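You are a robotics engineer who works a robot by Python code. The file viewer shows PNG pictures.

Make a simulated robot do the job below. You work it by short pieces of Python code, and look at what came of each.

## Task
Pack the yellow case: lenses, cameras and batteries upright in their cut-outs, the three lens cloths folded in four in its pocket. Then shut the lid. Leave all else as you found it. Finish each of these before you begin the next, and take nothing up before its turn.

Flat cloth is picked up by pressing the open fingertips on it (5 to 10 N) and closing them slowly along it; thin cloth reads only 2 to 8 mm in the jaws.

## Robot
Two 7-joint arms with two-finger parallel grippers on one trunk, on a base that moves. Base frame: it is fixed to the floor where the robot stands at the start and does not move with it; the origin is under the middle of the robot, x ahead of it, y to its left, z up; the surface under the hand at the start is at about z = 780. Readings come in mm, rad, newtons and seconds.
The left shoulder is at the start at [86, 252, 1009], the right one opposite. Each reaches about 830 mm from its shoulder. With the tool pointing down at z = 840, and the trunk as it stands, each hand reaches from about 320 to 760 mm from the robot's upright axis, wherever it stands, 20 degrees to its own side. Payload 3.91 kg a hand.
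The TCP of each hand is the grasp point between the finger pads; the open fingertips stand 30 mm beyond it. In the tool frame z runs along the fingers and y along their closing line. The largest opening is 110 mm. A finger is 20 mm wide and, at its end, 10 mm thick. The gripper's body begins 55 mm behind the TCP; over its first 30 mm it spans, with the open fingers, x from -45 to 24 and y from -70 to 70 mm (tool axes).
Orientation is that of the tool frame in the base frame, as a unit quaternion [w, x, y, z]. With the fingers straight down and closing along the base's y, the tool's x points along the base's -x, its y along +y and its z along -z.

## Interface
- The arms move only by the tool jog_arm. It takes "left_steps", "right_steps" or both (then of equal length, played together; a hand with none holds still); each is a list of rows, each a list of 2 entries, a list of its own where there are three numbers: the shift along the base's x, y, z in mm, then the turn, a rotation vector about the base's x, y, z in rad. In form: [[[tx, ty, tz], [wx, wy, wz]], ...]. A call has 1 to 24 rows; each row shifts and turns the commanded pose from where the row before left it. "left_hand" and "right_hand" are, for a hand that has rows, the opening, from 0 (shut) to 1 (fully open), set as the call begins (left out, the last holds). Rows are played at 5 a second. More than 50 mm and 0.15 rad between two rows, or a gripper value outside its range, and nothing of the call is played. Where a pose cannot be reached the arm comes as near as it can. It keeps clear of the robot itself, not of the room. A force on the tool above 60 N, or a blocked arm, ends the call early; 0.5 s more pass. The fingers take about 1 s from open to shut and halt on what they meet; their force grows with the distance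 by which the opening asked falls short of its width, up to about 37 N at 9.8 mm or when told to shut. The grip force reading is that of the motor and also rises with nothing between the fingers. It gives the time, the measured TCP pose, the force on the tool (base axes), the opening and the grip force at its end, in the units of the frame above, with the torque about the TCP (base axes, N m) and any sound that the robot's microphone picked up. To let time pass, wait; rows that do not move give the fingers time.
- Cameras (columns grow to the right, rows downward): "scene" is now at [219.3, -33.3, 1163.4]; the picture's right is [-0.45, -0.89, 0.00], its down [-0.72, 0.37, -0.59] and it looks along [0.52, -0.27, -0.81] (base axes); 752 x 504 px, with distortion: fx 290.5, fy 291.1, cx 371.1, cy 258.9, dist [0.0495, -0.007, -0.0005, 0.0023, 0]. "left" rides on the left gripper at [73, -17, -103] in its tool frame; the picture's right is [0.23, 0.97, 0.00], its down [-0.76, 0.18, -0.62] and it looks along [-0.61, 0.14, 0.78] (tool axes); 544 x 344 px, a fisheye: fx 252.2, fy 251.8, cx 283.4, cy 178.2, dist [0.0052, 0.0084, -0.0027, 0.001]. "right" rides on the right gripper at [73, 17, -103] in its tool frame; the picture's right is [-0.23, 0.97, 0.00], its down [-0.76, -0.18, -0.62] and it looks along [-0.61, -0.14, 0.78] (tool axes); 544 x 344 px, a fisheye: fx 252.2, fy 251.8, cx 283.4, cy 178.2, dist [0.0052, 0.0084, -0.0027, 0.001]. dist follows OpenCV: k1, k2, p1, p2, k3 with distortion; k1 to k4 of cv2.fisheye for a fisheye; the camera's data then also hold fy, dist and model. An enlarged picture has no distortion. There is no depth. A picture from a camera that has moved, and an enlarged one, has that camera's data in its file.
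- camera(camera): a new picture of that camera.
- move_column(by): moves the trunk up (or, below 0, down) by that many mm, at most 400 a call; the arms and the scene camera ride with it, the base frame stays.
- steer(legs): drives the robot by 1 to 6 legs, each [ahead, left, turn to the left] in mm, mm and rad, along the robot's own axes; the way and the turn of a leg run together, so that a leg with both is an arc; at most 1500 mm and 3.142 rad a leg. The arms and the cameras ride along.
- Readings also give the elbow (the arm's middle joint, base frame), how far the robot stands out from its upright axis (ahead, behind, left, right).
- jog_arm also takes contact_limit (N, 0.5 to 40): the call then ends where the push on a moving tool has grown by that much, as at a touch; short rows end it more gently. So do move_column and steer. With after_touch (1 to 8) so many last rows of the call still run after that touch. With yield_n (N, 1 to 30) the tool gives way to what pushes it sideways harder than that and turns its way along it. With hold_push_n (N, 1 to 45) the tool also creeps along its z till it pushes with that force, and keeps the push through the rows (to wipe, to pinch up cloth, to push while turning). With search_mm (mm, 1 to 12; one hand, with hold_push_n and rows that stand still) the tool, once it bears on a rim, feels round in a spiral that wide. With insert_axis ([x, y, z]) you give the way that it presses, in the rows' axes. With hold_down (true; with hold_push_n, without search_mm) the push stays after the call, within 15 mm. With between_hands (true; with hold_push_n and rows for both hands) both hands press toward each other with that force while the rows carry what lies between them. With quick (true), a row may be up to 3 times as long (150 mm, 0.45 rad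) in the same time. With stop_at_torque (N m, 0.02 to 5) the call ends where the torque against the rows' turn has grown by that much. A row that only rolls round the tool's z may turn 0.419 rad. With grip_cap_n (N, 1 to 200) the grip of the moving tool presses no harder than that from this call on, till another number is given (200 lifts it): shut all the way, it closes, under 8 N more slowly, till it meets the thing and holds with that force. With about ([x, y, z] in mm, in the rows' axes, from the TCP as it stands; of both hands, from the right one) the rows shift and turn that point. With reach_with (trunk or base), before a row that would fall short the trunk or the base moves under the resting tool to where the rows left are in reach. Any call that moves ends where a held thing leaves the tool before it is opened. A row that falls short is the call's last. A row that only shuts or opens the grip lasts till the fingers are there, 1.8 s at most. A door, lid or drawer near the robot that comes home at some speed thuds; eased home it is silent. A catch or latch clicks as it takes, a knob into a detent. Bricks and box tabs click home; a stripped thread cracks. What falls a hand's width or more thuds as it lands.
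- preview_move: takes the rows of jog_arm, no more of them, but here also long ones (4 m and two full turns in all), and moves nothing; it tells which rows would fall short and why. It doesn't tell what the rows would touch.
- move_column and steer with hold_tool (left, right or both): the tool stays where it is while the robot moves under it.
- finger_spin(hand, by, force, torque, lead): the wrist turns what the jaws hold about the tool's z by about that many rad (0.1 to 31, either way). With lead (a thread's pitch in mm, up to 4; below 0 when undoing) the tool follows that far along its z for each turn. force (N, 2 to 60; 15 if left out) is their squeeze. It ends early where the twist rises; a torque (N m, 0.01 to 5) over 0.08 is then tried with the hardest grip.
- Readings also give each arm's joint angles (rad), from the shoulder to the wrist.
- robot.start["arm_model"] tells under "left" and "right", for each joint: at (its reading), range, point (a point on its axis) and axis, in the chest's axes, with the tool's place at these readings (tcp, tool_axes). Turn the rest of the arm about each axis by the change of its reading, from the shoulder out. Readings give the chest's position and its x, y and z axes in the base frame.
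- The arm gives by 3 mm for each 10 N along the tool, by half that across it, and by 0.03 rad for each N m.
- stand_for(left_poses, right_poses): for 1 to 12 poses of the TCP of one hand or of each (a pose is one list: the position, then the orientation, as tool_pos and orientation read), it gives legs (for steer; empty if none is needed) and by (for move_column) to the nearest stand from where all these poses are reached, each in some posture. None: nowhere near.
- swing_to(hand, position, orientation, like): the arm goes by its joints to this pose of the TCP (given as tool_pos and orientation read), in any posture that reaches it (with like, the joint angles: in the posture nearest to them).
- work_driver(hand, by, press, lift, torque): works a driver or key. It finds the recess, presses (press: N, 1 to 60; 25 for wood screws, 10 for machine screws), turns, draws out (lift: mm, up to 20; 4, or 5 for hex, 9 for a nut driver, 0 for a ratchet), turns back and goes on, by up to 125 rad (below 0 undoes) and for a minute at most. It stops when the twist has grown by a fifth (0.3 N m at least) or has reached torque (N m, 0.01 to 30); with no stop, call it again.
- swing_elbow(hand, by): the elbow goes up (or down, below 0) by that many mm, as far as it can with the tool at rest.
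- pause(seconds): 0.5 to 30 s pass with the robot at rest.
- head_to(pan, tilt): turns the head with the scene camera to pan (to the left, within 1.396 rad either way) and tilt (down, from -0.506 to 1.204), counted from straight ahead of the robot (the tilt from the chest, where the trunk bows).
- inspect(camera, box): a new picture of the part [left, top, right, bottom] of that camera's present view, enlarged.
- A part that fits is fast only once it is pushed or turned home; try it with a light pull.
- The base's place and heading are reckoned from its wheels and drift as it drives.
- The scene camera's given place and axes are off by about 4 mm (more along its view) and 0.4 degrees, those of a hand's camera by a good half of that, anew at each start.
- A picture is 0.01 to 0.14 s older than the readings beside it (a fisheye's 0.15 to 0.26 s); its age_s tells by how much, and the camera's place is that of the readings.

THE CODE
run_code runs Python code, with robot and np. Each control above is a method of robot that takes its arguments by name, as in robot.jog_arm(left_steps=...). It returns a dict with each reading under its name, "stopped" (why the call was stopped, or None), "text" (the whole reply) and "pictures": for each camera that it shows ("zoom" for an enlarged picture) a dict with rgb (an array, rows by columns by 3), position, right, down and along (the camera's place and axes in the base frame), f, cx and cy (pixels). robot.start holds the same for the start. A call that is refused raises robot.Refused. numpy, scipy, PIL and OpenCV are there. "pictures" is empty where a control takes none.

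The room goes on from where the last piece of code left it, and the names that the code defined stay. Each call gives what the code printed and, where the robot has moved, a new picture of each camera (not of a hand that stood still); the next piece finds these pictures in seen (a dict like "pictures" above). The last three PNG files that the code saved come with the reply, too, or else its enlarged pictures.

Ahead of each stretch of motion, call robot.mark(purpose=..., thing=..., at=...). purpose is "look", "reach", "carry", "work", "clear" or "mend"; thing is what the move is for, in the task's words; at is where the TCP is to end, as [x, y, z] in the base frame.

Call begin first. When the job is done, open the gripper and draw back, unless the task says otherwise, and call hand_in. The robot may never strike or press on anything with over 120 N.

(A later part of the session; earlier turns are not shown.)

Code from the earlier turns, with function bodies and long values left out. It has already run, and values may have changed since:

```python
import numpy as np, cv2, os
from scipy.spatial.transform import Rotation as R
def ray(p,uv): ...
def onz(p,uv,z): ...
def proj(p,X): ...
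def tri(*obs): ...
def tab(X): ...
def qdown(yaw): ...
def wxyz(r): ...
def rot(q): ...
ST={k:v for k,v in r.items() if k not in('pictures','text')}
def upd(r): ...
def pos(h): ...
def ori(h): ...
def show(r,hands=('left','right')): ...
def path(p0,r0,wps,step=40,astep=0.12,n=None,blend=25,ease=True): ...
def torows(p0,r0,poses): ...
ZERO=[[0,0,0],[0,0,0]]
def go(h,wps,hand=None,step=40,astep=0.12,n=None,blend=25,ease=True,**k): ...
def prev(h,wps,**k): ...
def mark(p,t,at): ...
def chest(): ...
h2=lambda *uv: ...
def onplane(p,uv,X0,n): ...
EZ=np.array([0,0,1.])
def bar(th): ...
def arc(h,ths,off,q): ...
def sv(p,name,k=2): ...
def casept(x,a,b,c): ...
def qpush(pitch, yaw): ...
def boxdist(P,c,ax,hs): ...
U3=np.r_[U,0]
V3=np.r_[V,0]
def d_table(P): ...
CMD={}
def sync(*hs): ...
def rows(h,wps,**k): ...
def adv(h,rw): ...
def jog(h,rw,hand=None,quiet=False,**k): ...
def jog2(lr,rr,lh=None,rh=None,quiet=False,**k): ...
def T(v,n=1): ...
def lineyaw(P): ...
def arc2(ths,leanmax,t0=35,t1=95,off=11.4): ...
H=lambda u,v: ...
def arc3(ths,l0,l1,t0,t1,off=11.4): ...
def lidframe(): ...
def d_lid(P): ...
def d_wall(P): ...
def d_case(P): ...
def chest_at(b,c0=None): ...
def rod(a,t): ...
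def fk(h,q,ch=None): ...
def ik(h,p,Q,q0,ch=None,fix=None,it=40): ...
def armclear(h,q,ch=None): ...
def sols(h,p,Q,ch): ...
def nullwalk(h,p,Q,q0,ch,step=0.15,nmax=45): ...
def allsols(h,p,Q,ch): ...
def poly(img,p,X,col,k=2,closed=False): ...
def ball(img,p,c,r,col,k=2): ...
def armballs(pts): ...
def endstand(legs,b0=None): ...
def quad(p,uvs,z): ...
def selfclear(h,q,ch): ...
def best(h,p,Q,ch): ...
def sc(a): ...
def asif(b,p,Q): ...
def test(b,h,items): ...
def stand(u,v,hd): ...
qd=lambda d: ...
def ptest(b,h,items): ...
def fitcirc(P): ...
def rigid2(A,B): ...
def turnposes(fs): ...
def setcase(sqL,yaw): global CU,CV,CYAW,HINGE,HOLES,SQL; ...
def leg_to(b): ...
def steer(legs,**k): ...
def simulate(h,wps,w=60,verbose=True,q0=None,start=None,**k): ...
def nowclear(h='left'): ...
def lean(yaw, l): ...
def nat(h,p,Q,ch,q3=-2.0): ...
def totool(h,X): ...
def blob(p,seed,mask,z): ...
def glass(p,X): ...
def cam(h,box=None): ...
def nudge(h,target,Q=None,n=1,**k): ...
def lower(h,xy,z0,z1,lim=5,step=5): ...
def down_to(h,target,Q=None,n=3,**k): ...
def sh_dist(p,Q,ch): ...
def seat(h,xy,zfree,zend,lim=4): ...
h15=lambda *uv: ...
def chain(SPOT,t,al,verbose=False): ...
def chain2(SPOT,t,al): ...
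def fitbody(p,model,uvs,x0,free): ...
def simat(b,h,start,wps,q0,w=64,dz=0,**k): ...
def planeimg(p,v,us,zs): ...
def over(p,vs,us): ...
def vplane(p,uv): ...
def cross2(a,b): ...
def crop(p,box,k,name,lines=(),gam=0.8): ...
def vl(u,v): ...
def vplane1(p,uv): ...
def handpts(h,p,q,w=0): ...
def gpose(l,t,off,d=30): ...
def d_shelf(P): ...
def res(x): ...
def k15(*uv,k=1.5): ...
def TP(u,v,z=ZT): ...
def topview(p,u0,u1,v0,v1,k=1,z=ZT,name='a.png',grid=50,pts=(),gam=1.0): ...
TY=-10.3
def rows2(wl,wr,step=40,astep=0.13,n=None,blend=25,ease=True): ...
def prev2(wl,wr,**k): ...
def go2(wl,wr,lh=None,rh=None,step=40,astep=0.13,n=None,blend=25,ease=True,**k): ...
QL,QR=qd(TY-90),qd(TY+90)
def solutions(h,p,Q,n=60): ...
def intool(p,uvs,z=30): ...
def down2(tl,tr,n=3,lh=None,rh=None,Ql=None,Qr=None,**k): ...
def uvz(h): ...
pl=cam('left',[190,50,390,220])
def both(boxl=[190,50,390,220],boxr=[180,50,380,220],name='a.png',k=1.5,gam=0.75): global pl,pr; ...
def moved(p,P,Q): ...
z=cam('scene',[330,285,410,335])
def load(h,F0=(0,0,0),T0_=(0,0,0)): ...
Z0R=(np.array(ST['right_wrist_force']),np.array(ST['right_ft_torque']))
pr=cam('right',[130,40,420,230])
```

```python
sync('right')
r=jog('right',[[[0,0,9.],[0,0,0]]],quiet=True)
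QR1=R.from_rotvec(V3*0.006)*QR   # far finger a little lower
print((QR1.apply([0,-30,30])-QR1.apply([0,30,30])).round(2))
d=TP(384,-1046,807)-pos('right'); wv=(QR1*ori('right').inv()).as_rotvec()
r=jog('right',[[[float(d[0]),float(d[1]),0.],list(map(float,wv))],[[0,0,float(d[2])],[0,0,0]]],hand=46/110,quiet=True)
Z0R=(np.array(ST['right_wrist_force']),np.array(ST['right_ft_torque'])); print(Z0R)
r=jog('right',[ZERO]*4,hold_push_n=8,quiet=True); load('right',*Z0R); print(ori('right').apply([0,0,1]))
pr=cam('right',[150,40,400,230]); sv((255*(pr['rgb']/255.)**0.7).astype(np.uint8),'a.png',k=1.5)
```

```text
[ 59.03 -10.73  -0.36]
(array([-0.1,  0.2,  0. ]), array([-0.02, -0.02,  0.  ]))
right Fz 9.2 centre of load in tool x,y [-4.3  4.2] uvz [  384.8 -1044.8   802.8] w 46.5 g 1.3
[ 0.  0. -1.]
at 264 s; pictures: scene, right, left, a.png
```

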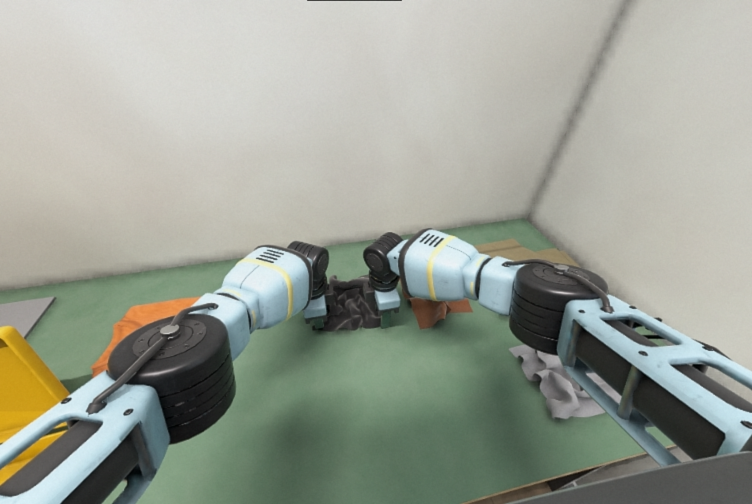

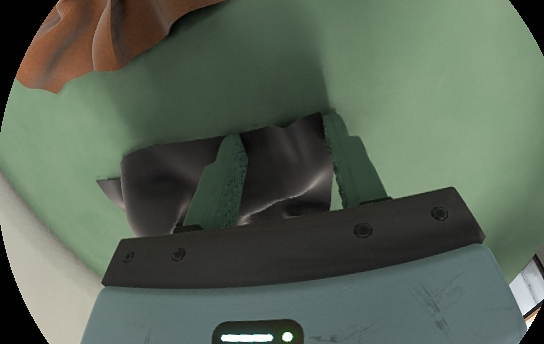

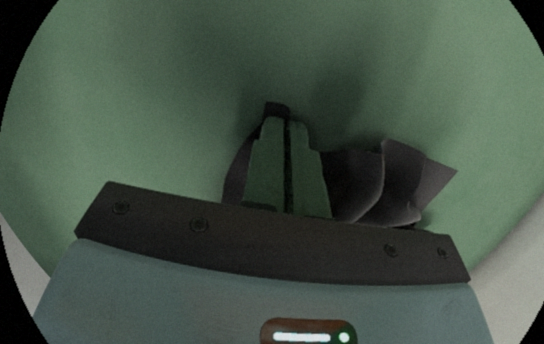

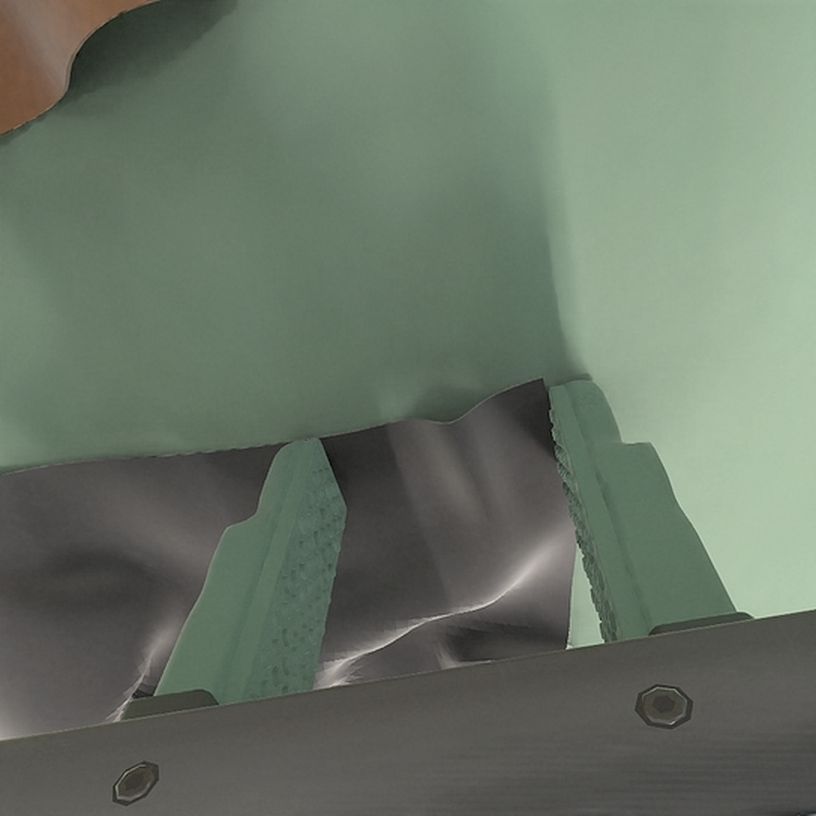

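```python
mark('work','grey lens cloth',pos('right'))
r=jog('right',[ZERO]*6,hand=0,hold_push_n=8,grip_cap_n=7.5,quiet=True); load('right',*Z0R); show(r)
both()
```

```text
right Fz 7.6 centre of load in tool x,y [1.4 2.4] uvz [  385.3 -1044.9   803. ] w 2.2 g 13.5
t 268.1 stopped: None
left [ 511.4 -812.5  811.3] z [ 0.003 -0.    -1.   ] yaw -100.3 F [0.2, 0.7, 4.7] T [-0.1, -0.04, 0.0] w 1.8 g 6.6 q [1.532, -0.23, -1.695, 0.284, 1.511, -1.236, -1.018] elb [276.0, -640.9, 1103.1]
right [ 472.7 -965.8  803. ] z [ 0.     0.003 -1.   ] yaw 80.0 F [-0.1, 0.1, 7.6] T [-0.03, 0.0, 0.03] w 2.2 g 13.5 q [1.485, 0.227, -1.548, 0.876, 1.314, -1.279, -0.899] elb [202.9, -1080.1, 1088.0]
  > right joints allow a turn about the tool's z of: [4.014, -2.094]
at 268 s; pictures: scene, right, a.png
```

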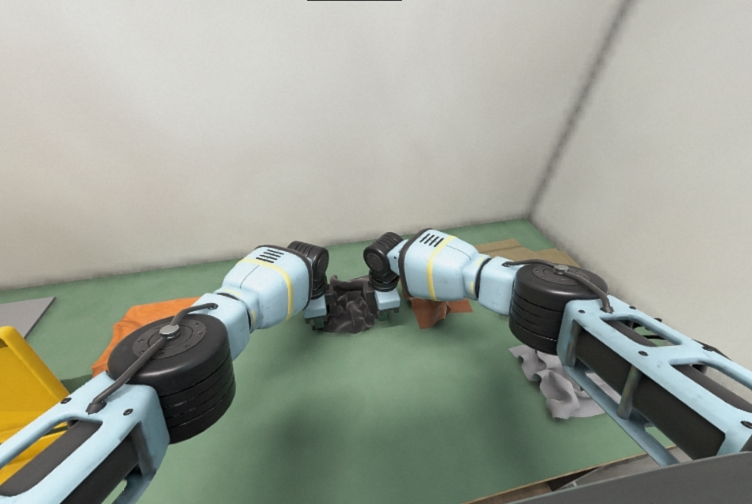

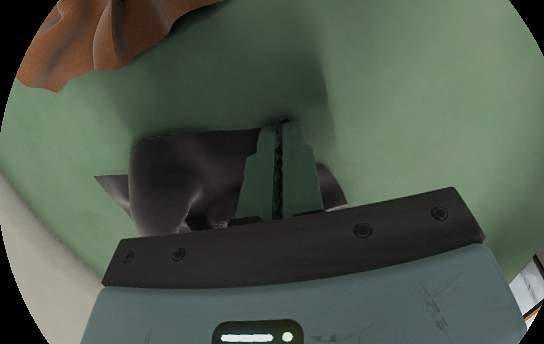

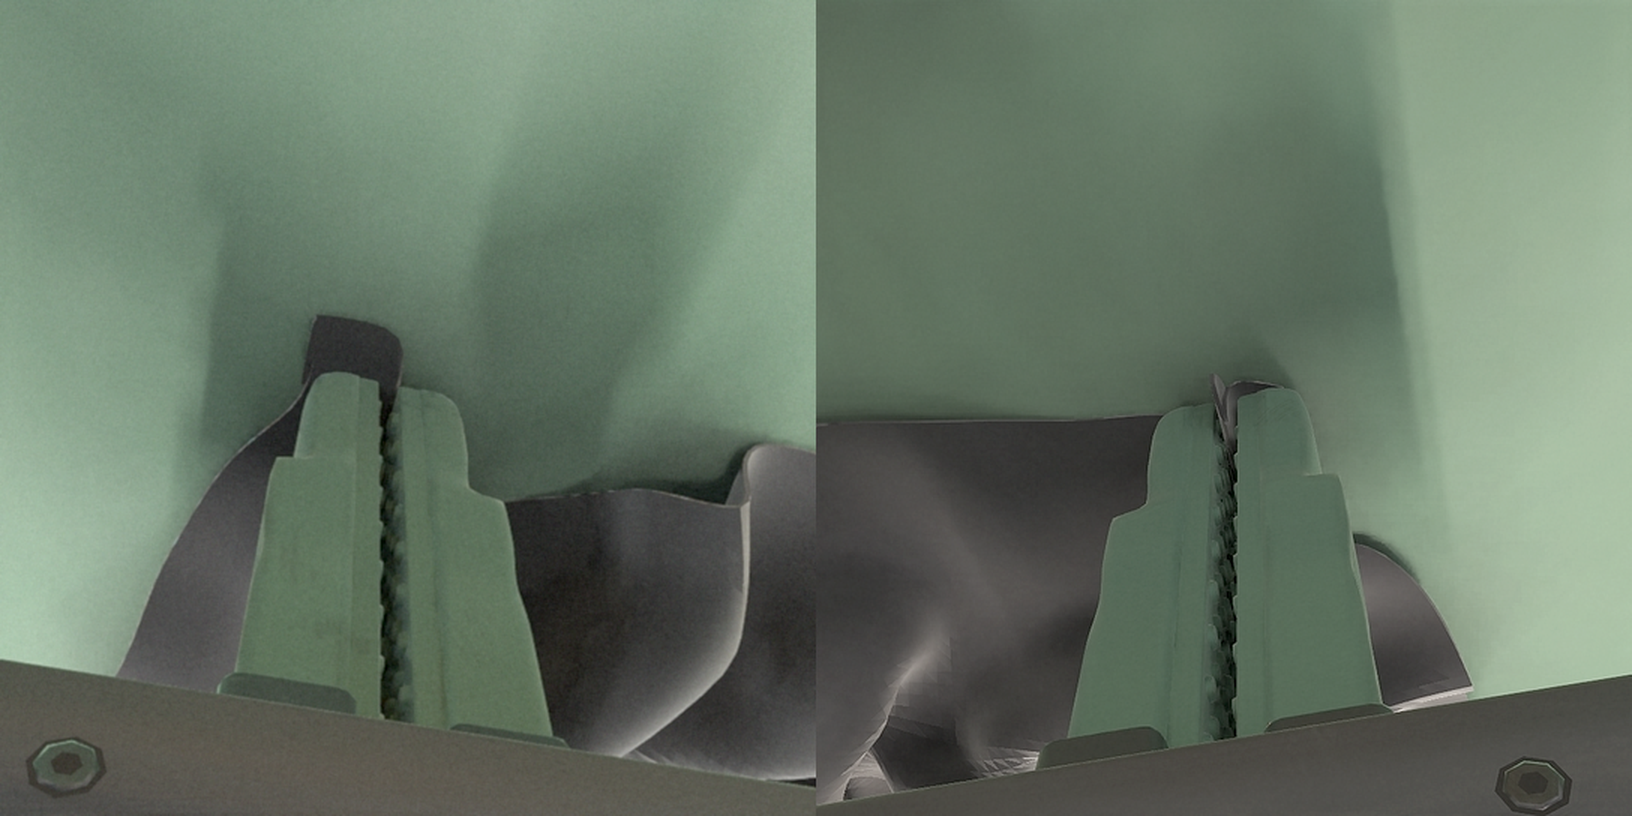

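```python
DZ={'left':0.,'right':-8.5}   # the right arm reads lower at the table
def HP(h,u,v,hgt): return TP(u,v,812.5+DZ[h]+hgt)   # hgt: fingertips over the table
sync()
r=jog2([ZERO],[ZERO],lh=0,rh=0,grip_cap_n=25,quiet=True); print(ST['left_gripper_width'],ST['right_gripper_width'])
r=go2([(HP('left',395,-886,25),QL),(HP('left',360,-862,130),QL)],[(HP('right',386,-1045,25),QR),(HP('right',360,-1047,130),QR)],step=25,blend=10)
z=cam('scene',[270,210,440,350]); sv((255*(z['rgb']/255.)**0.75).astype(np.uint8),'b.png',k=2)
both([150,20,430,260],[140,20,420,260])
```

```text
1.8 2.2
t 270.7 stopped: None
left [ 480.4 -781.   941.2] z [-0.007  0.005 -1.   ] yaw -100.3 F [-0.2, 0.5, 0.4] T [-0.08, -0.02, 0.0] w 1.8 g 21.1 q [1.812, 0.176, -1.726, 1.154, 1.581, -1.398, -0.585] elb [335.1, -515.1, 1185.9]
right [ 446.7 -963.   930. ] z [-0.005 -0.007 -1.   ] yaw 79.4 F [-0.1, 0.0, 0.1] T [0.0, -0.02, 0.0] w 2.2 g 21.8 q [1.648, 0.408, -1.477, 1.306, 1.363, -1.525, -0.679] elb [196.0, -1139.0, 1142.2]
  > left joints allow a turn about the tool's z of: [2.269, -3.491]
  > right joints allow a turn about the tool's z of: [3.665, -2.269]
at 271 s; pictures: scene, right, left, b.png, a.png
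```

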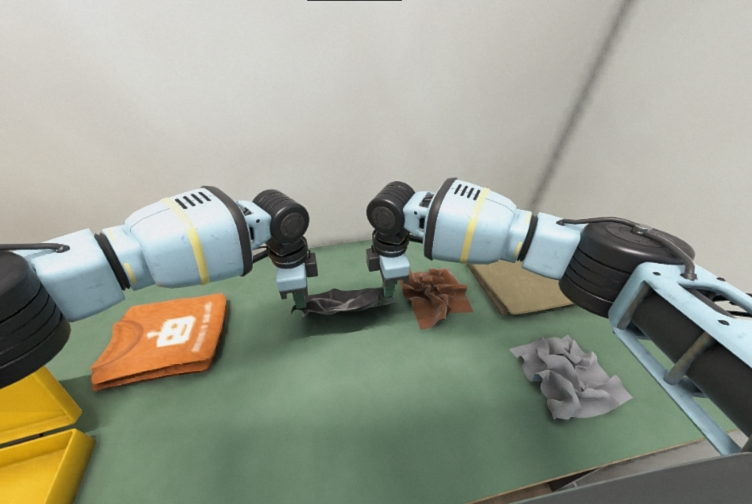

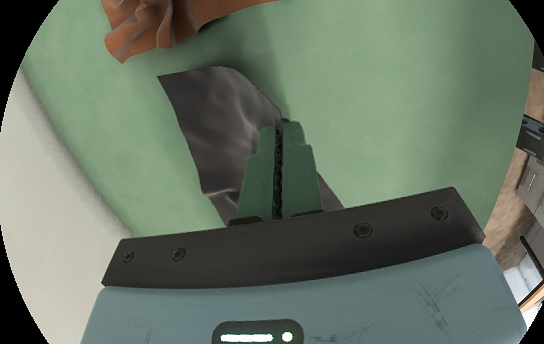

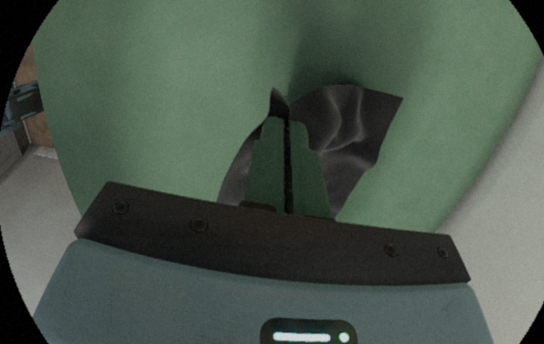

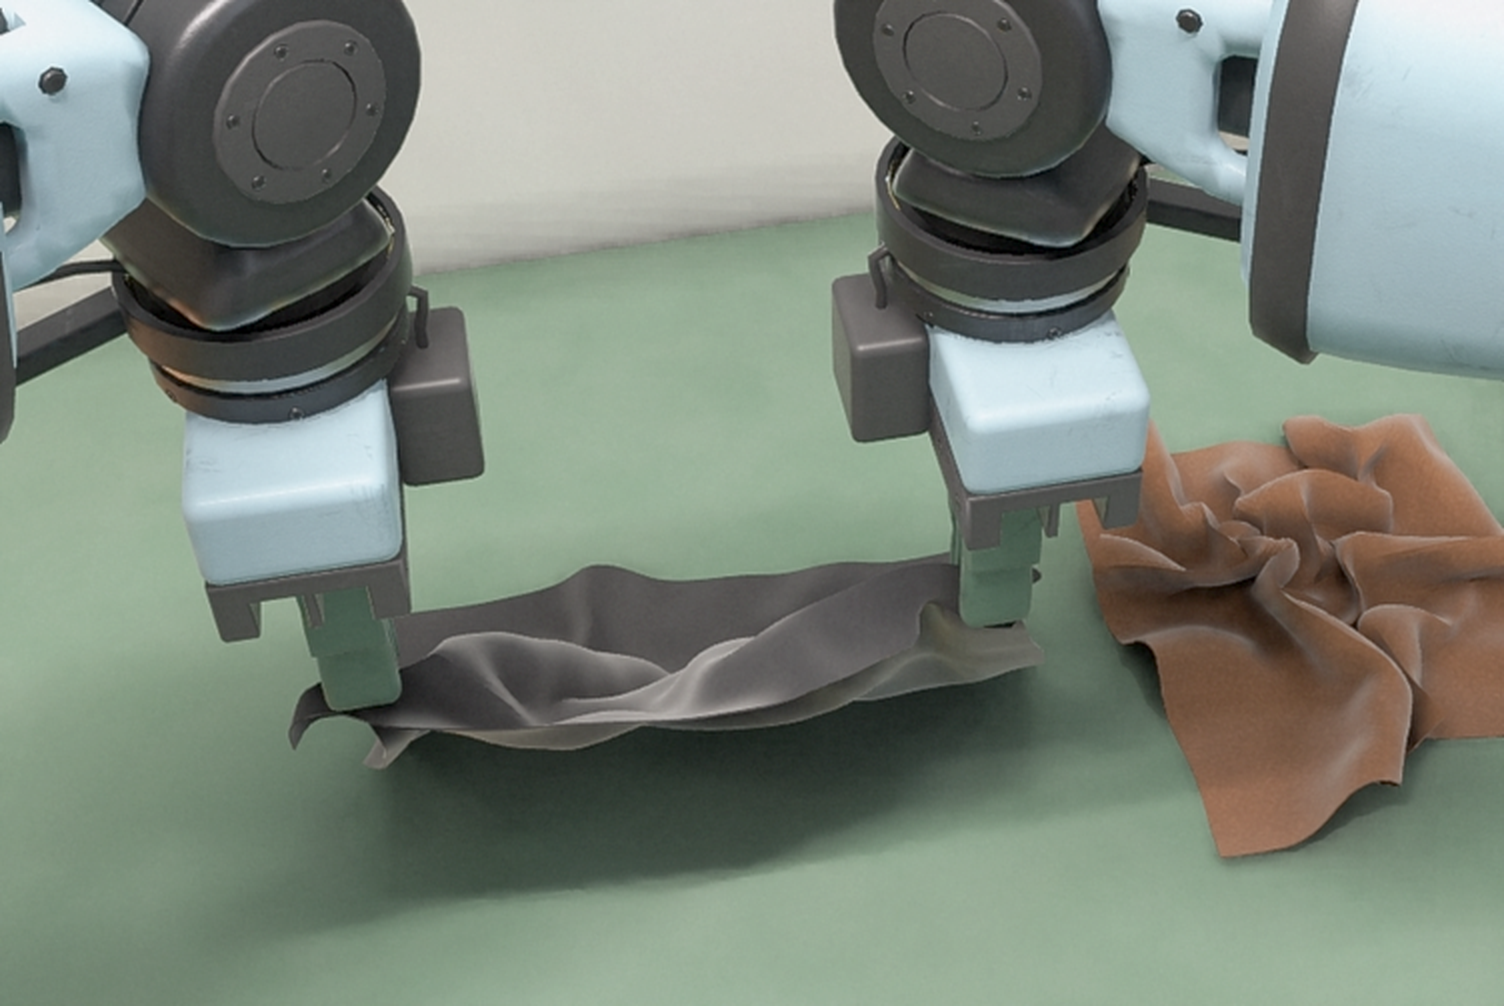

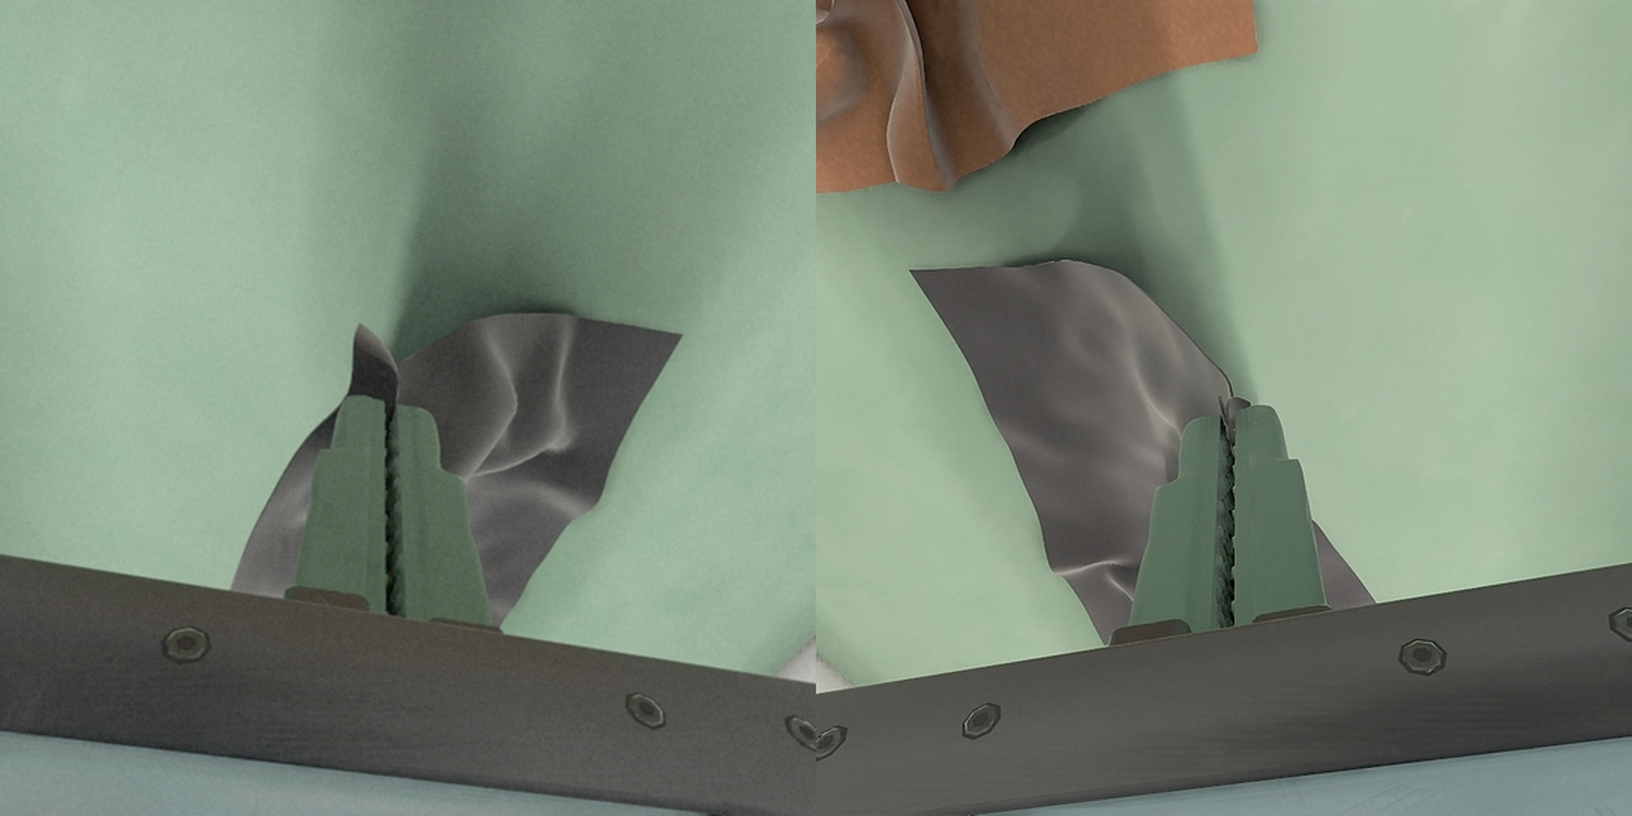

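```python
a=onz(pl,k15((682,335),(603,497),(535,313)),783); b=onz(pr,k15((910-816,270),(1052-816,571),(1065-816,261)),776)
print(tab(a[:,:2]).round(0),tab(b[:,:2]).round(0),np.linalg.norm(a[0,:2]-b[0,:2]))
# top edge as seen by the scene camera, on the upright plane through the hands
E=onplane(z,h2((293,748),(345,712),(430,728),(560,725),(700,715),(800,690),(920,640),(990,624),(1030,622)),TP(352,-900,900),U3)
print(np.c_[tab(E[:,:2]),E[:,2]].round(0))
```

```text
[[ 497. -847.]
 [ 503. -938.]
 [ 427. -853.]] [[  490. -1095.]
 [  505.  -922.]
 [  425. -1083.]] 247.85810760140606
[[  352.  -833.   885.]
 [  352.  -850.   898.]
 [  352.  -873.   884.]
 [  352.  -911.   875.]
 [  352.  -954.   868.]
 [  352.  -985.   873.]
 [  352. -1024.   888.]
 [  352. -1046.   890.]
 [  352. -1059.   888.]]
at 271 s; pictures: none, as the robot has not moved
```

```python
def fdir(phi): a=np.radians(TY+phi); return np.array([np.cos(a),np.sin(a),0])
def pairpose(x):
    """x = u, v, phi, half spacing, fingertip height, [lean outward, pitch (wrist toward +f), left higher by, left ahead by]"""
    x=np.r_[x,np.zeros(9-len(x))]; u,v,phi,half,hg,lo,pit,dh,ds=x; f=fdir(phi); e=fdir(phi+90); out=[]
    for h,s in(('left',1),('right',-1)):
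        Q=R.from_rotvec(e*np.radians(pit))*lean(TY+phi-90*s,-lo)
        tip=TP(u,v,782.5+DZ[h]+hg+s*dh/2)+e*s*half+f*s*ds/2
        out.append((tip-Q.apply([0,0,30]),Q))
    return out
def pairnow():
    tl,tr=[pos(h)+ori(h).apply([0,0,30])-EZ*(782.5+DZ[h]) for h in('left','right')]
    M=ori('left').as_matrix(); phi=(np.degrees(np.arctan2(-M[0,1],M[1,1]))+90-TY+180)%360-180
    c=(tl+tr)/2; d=tl-tr; zl,zr=ori('left').apply([0,0,-1]),ori('right').apply([0,0,-1]); e=fdir(phi+90); f=fdir(phi)
    return np.r_[tab(c[None,:2])[0],phi,d@e/2,c[2],np.degrees(np.arcsin((zl-zr)@e/2)),np.degrees(np.arcsin((zl+zr)@f/2)),d[2],d@f]
def pairpath(X,x0=None,step=35,astep=0.12,blend=25,ease=True,n=None):
    X=[pairnow() if x0 is None else np.r_[x0,np.zeros(9-len(x0))]]+[np.r_[x,np.zeros(9-len(x))] for x in X]
    L=[]
    for a,b in zip(X[:-1],X[1:]):
        pa,pb=pairpose(a),pairpose(b)
        L.append(max(max(np.linalg.norm(pa[i][0]-pb[i][0]),(pa[i][1]*pb[i][1].inv()).magnitude()*step/astep) for i in(0,1))+1e-3)
    C=np.r_[0,np.cumsum(L)]; X=np.array(X)
    at=lambda s:np.array([np.interp(s,C,X[:,j]) for j in range(9)])
    if n is None: n=int(np.ceil(C[-1]/step))+(1 if ease and C[-1]>step else 0)
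    w=np.ones(n)
    if ease and n>=3: w[0]=w[-1]=0.5
    out=[]
    for s in np.cumsum(w)/w.sum()*C[-1]:
        b=min(blend,s,C[-1]-s); out.append(pairpose(np.mean([at(s+d) for d in np.linspace(-b,b,7)],0)))
    return out
def pairrows(X,**k):
    P=pairpath(X,**k); return torows(*CMD['left'],[p[0] for p in P]),torows(*CMD['right'],[p[1] for p in P])
def pairprev(X,**k):
    a,b=pairrows(X,**k)
    if len(a)>24: a,b=pairrows(X,**{**k,'n':24})
    print(len(a),'rows:',robot.preview_move(left_steps=a,right_steps=b)['text'])
def pairgo(X,lh=None,rh=None,step=35,astep=0.12,blend=25,ease=True,n=None,**k):
    a,b=pairrows(X,step=step,astep=astep,blend=blend,ease=ease,n=n); r=jog2(a,b,lh,rh,**k); print('pair',pairnow().round(1)); return r
def uvf(c,phi,s,t=0): a=np.radians(phi); return [c[0]+s*np.cos(a)-t*np.sin(a),c[1]+s*np.sin(a)+t*np.cos(a)]
print(pairnow().round(1))
for phi in(-45,-55):
    E0=[190,-770]
    X=[[330,-930,-5,101,235],uvf(E0,phi,-25)+[phi,101,240],uvf(E0,phi,10)+[phi,101,200],uvf(E0,phi,165)+[phi,101,60],uvf(E0,phi,100)+[phi,101,70],uvf(E0,phi,40)+[phi,101,3]]
    pairprev(X)
    mid=uvf(E0,phi,62)
    for half,lo in((45,4),(48,6)):
        pairprev([mid+[phi,101,80],mid+[phi+90,half+20,60,lo],mid+[phi+90,half,0,lo],mid+[phi+90,half,150,lo]])
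```

```text
[ 359.4 -954.3   -0.    92.7  127.4   -0.3    0.3    2.7    0.5]
24 rows: every row is in reach
24 rows: every row is in reach
24 rows: every row is in reach
24 rows: every row is in reach
24 rows: every row is in reach
24 rows: every row is in reach
at 271 s; pictures: scene
```

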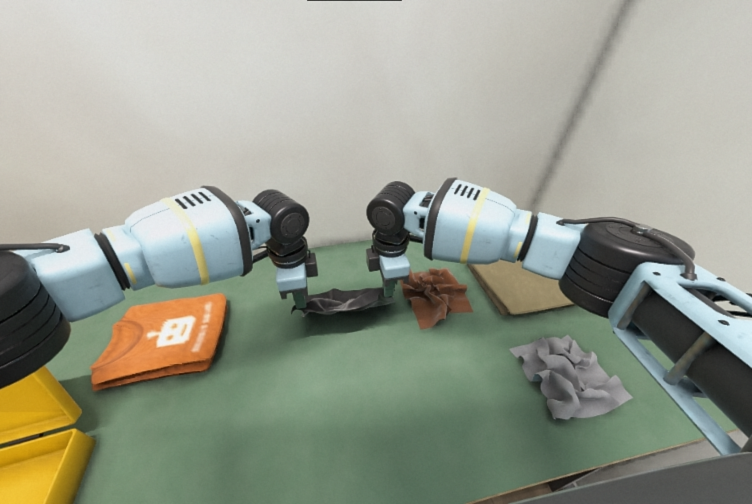

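```python
phi=-45; E0=[190,-770]
pairprev([mid+[phi,101,80],mid+[phi+90,70,60,0],mid+[phi+90,50,0,0]])
X=[[345,-935,-3,99,225],uvf(E0,phi,-25)+[phi,101,245]]
mark('work','grey lens cloth',pairpose(X[-1])[0][0])
r=pairgo(X,step=30)
z=cam('scene',[130,230,400,500]); sv((255*(z['rgb']/255.)**0.75).astype(np.uint8),'b.png',k=2)
both([150,20,430,260],[140,20,420,260])
```

```text
24 rows: every row is in reach
t 274.8 stopped: None
left [ 398.2 -581.7 1055.6] z [-0.004 -0.001 -1.   ] yaw -145.1 F [-1.9, -0.5, 0.7] T [-0.09, -0.04, 0.03] w 1.8 g 21.5 q [2.002, 0.864, -1.628, 1.95, 1.663, -1.578, -1.262] elb [279.0, -297.1, 1240.9]
right [ 232.  -696.7 1044.9] z [-0.003 -0.005 -1.   ] yaw 34.6 F [1.4, 1.1, -0.1] T [0.01, -0.01, 0.04] w 2.2 g 22.8 q [1.834, -0.024, -1.471, 1.868, 1.562, -1.682, 1.1] elb [242.9, -1002.0, 1202.1]
  > left joints allow a turn about the tool's z of: [1.745, -4.189]
  > right joints allow a turn about the tool's z of: [1.92, -4.014]
pair [ 171.8 -751.9  -44.8  101.1  242.    -0.    -0.     2.2    0.7]
at 276 s; pictures: scene, right, left, b.png, a.png
```

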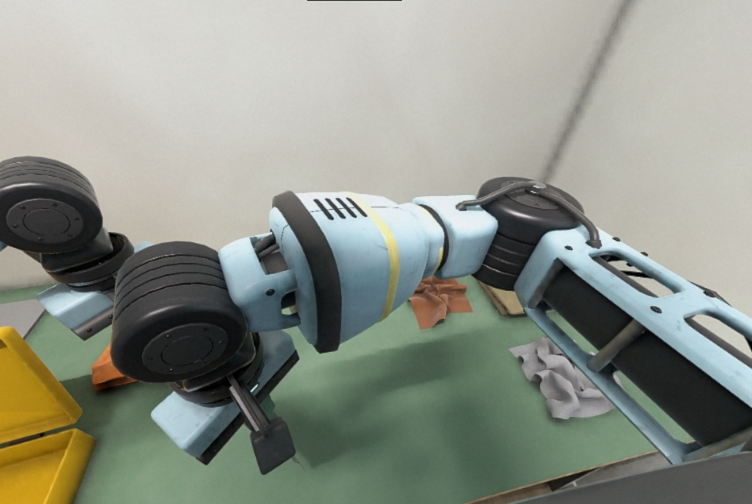

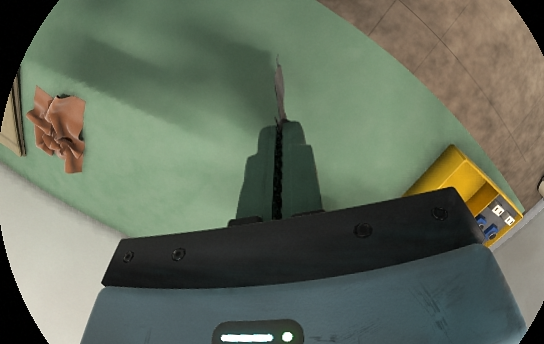

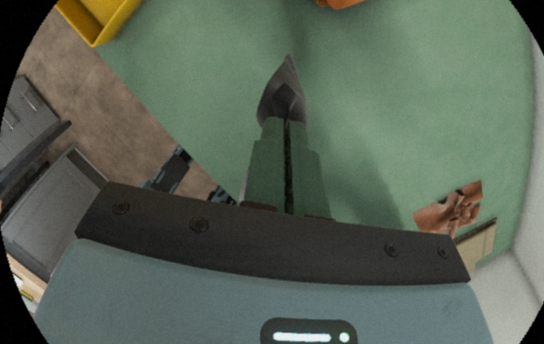

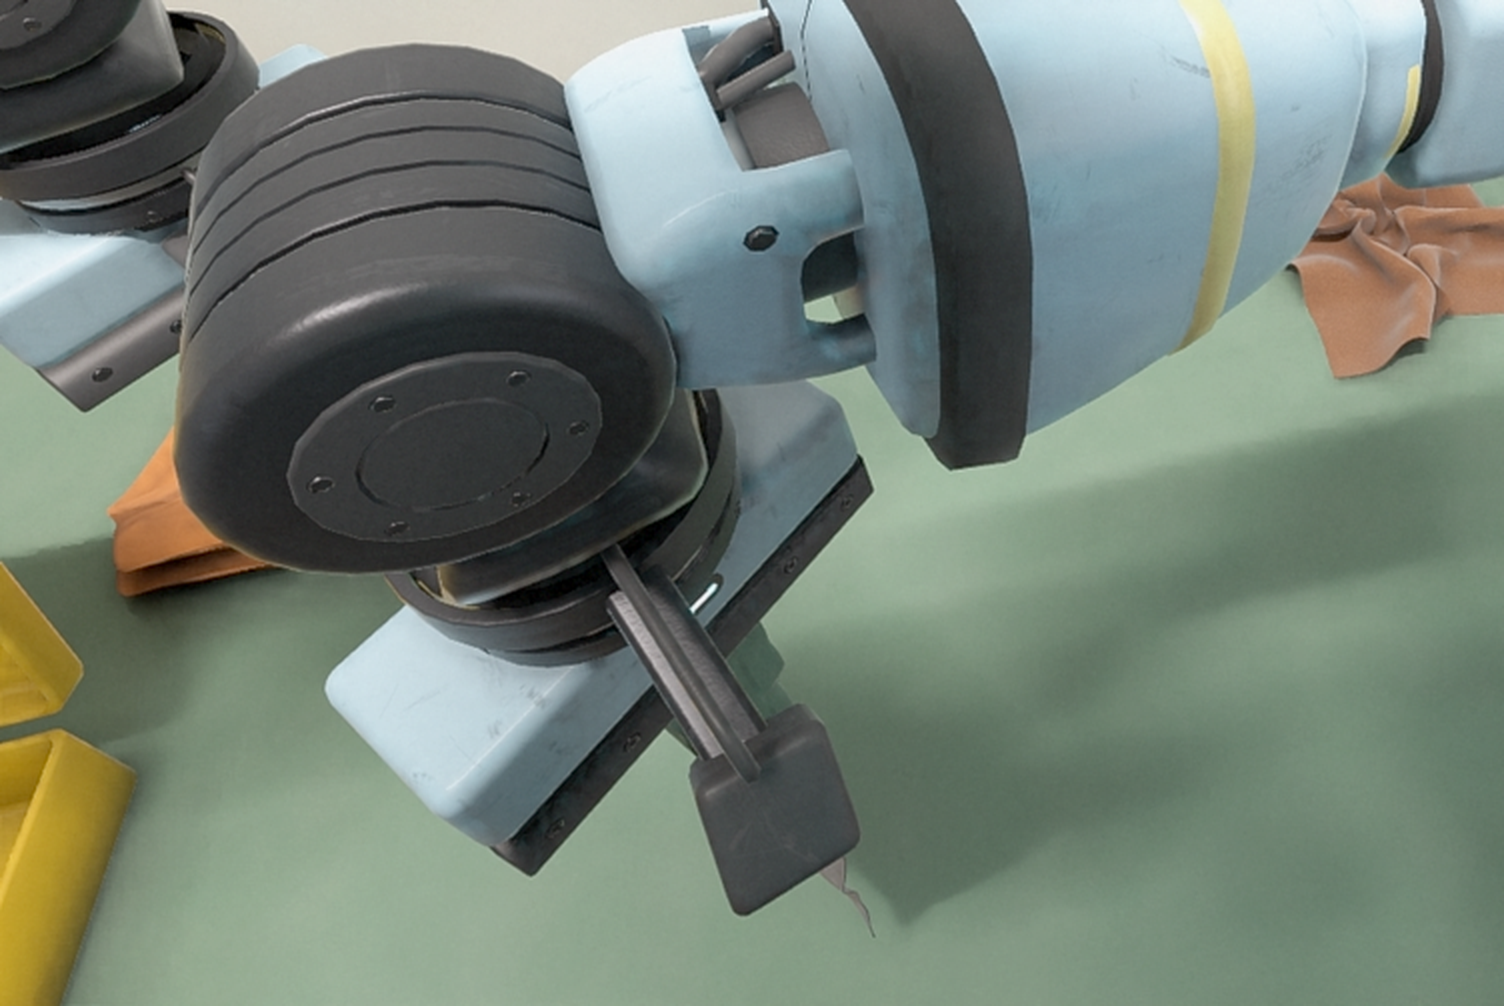

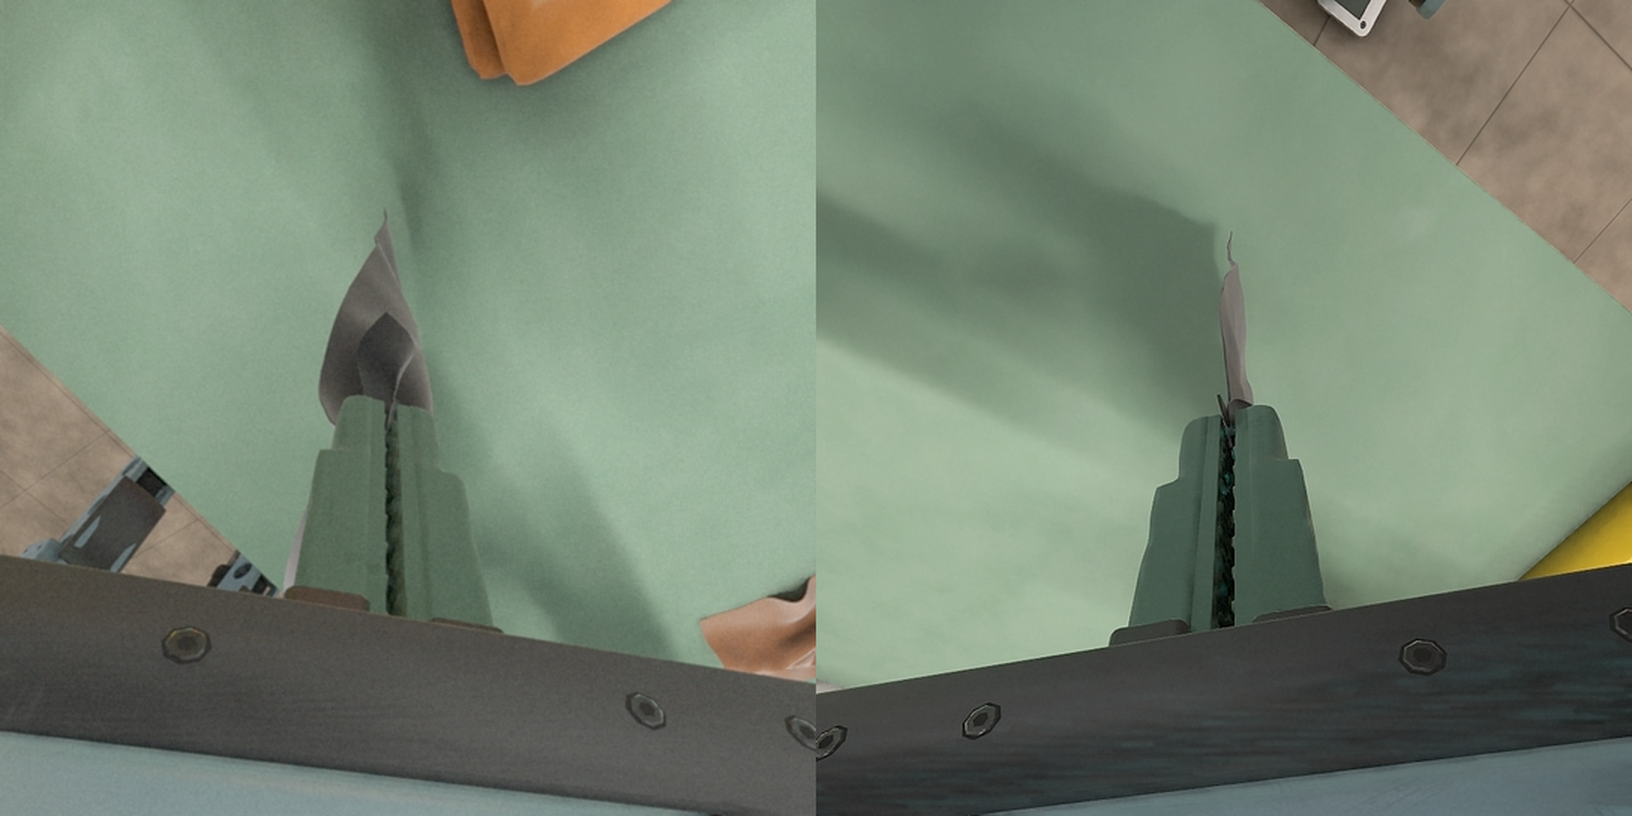

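```python
print(tri((z,h2((875,937))),(pr,k15((1231-816,231)))))
X=[uvf(E0,phi,0)+[phi,99.5,215],uvf(E0,phi,45)+[phi,99.5,180],uvf(E0,phi,170)+[phi,99.5,65]]
mark('work','grey lens cloth',pairpose(X[-1])[0][0])
r=pairgo(X,step=22)
z=cam('scene',[170,280,430,500]); sv((255*(z['rgb']/255.)**0.75).astype(np.uint8),'b.png',k=2)
both([60,0,400,260],[170,0,510,260])
```

```text
(array([ 218.3, -701.2,  785.2]), [6.0, 6.0])
t 279.9 stopped: None
left [ 508.5 -742.9  876.1] z [-0.     0.008 -1.   ] yaw -145.0 F [-0.2, 1.0, 0.5] T [-0.17, 0.01, 0.02] w 1.8 g 21.3 q [1.679, 0.202, -1.705, 1.023, 1.491, -1.33, -1.503] elb [329.2, -506.1, 1144.1]
right [ 343.7 -856.4  865.5] z [-0.008 -0.007 -1.   ] yaw 34.6 F [0.2, 0.0, 0.1] T [0.02, -0.01, 0.03] w 2.2 g 22.7 q [1.593, 0.346, -1.684, 1.651, 1.288, -1.4, 0.557] elb [198.9, -1119.1, 1119.1]
  > left joints allow a turn about the tool's z of: [1.396, -4.538]
  > right joints allow a turn about the tool's z of: [2.793, -3.491]
pair [ 309.7 -889.8  -44.7  100.3   62.6   -0.4    0.2    2.1    1.4]
at 280 s; pictures: scene, right, left, b.png, a.png
```

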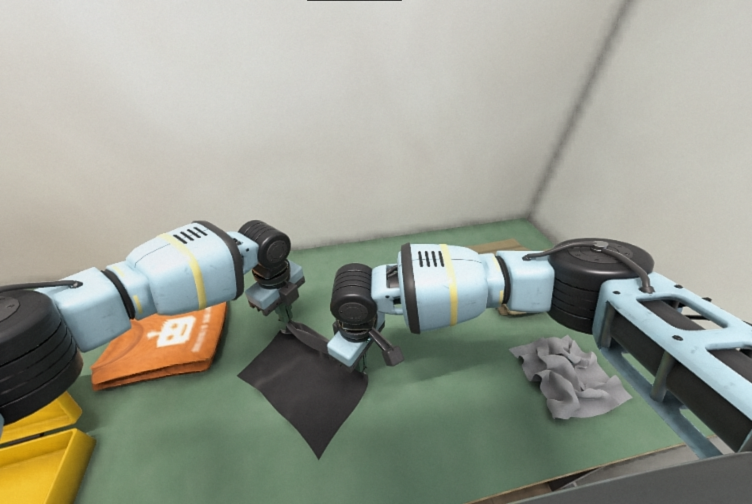

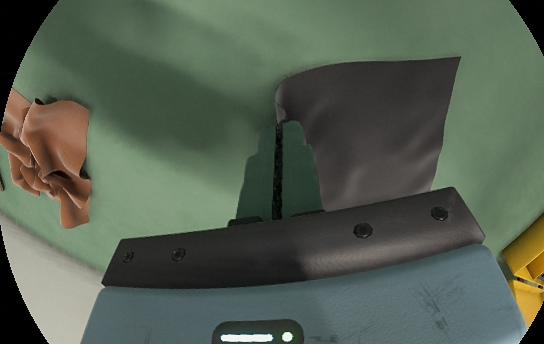

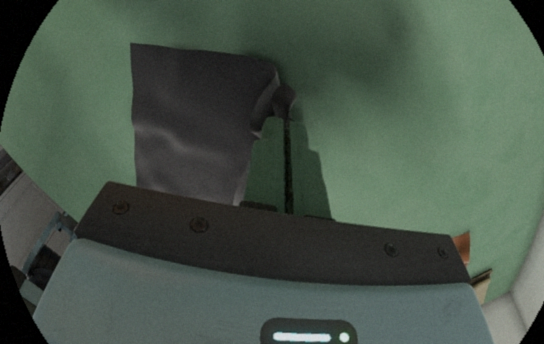

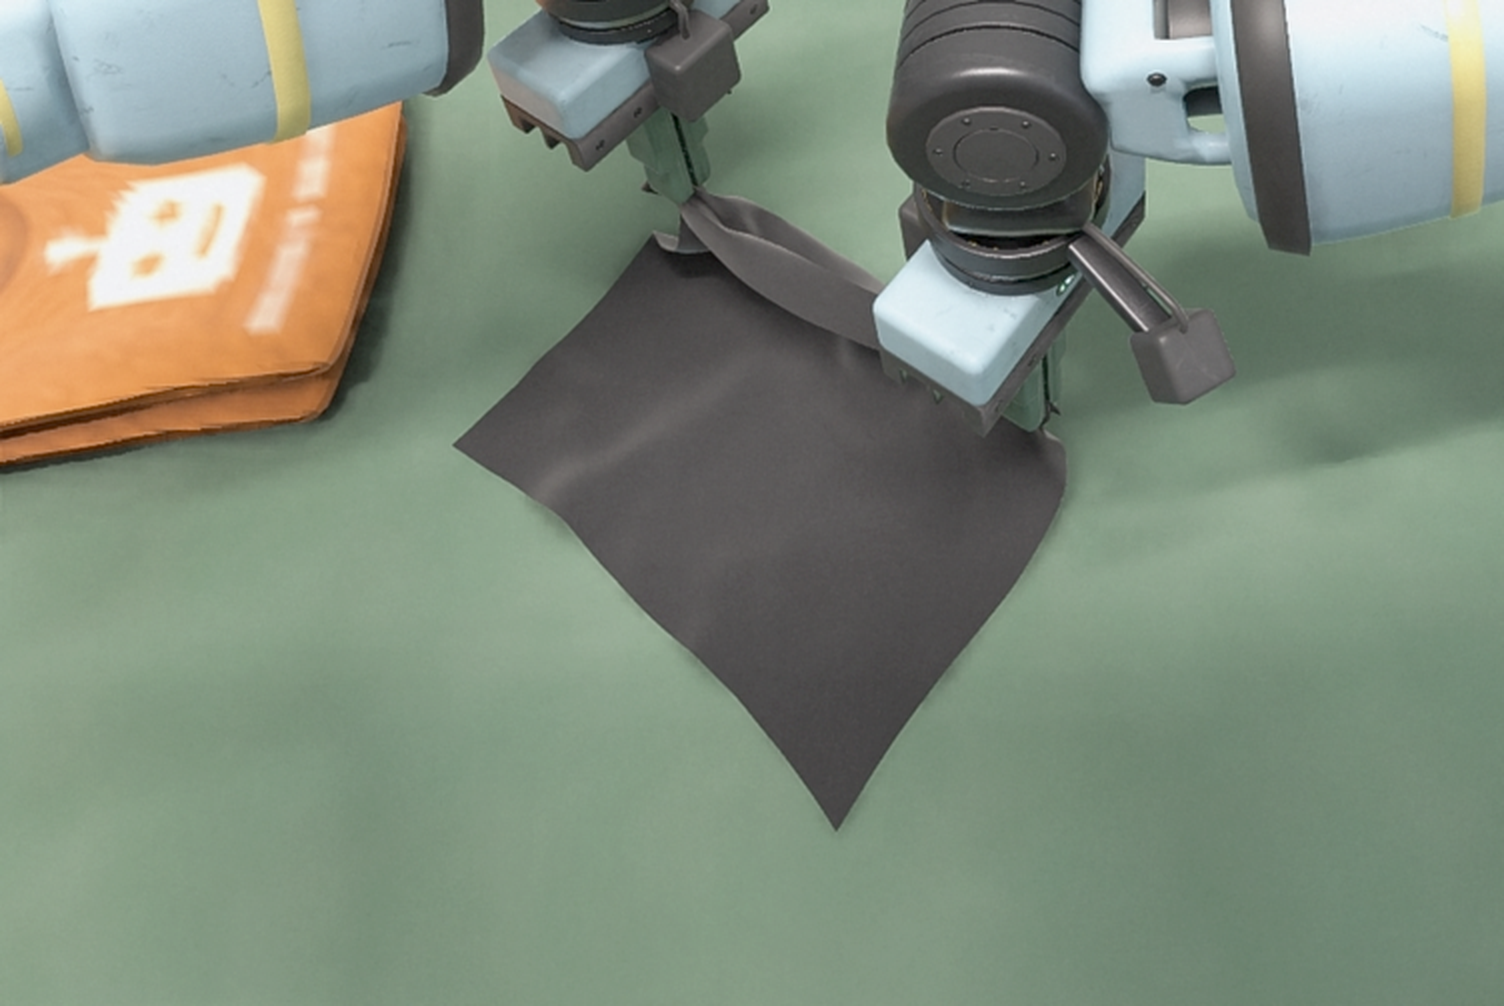

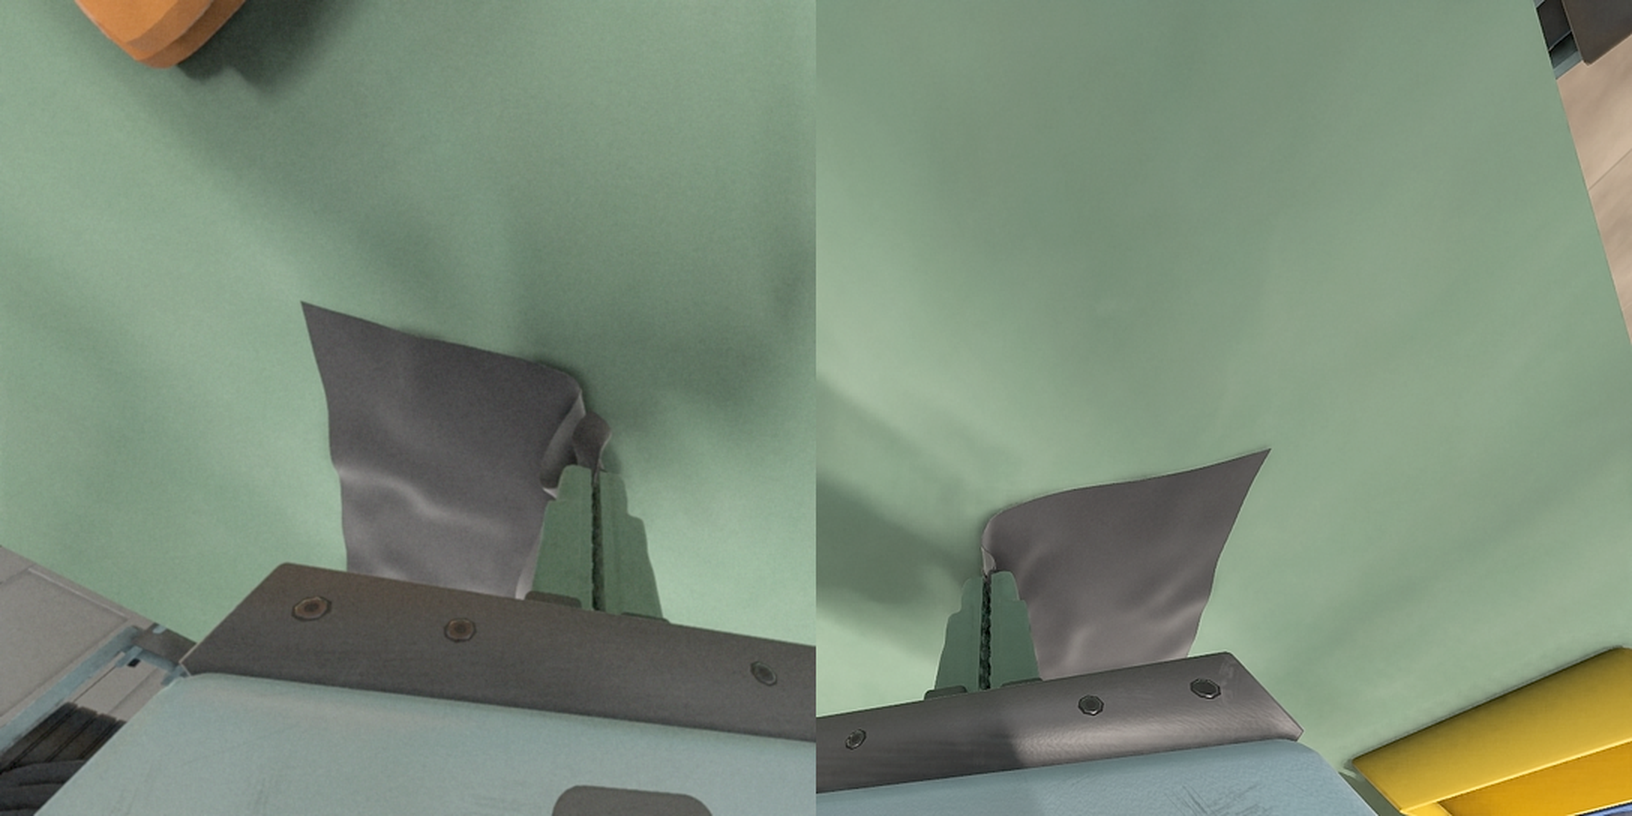

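```python
def st(P,E=None,ph=None):
    P=np.array(P,float).reshape(-1,3); E=E0 if E is None else E; ph=phi if ph is None else ph
    d=P-TP(*E); return np.c_[d@fdir(ph),d@fdir(ph+90)].round(1)
a=onz(pl,k15((301,301),(331,455),(346,565),(540,362)),783); b=onz(pr,k15((1271-816,448),(1208-816,600),(1189-816,655),(1060-816,492)),775)
c=onz(z,h2((453,445),(836,831),(655,235),(1064,490),(690,650)),781)
print('left',st(a).tolist()); print('right',st(b).tolist()); print('scene',st(c).tolist(),np.linalg.norm(c[0]-c[1]))
print('hands',st(pos('left')),st(pos('right')))
```

```text
left [[32.1, 127.8], [31.3, 55.2], [26.1, -27.6], [137.5, 128.3]]
right [[7.9, -120.5], [22.2, -25.9], [27.2, 28.3], [122.1, -124.9]]
scene [[23.3, 123.8], [4.4, -123.9], [154.9, 129.0], [160.7, -124.0], [20.0, -31.2]] 248.34378079310244
hands [[169.7 100. ]] [[ 169.2 -100.1]]
at 280 s; pictures: none, as the robot has not moved
```

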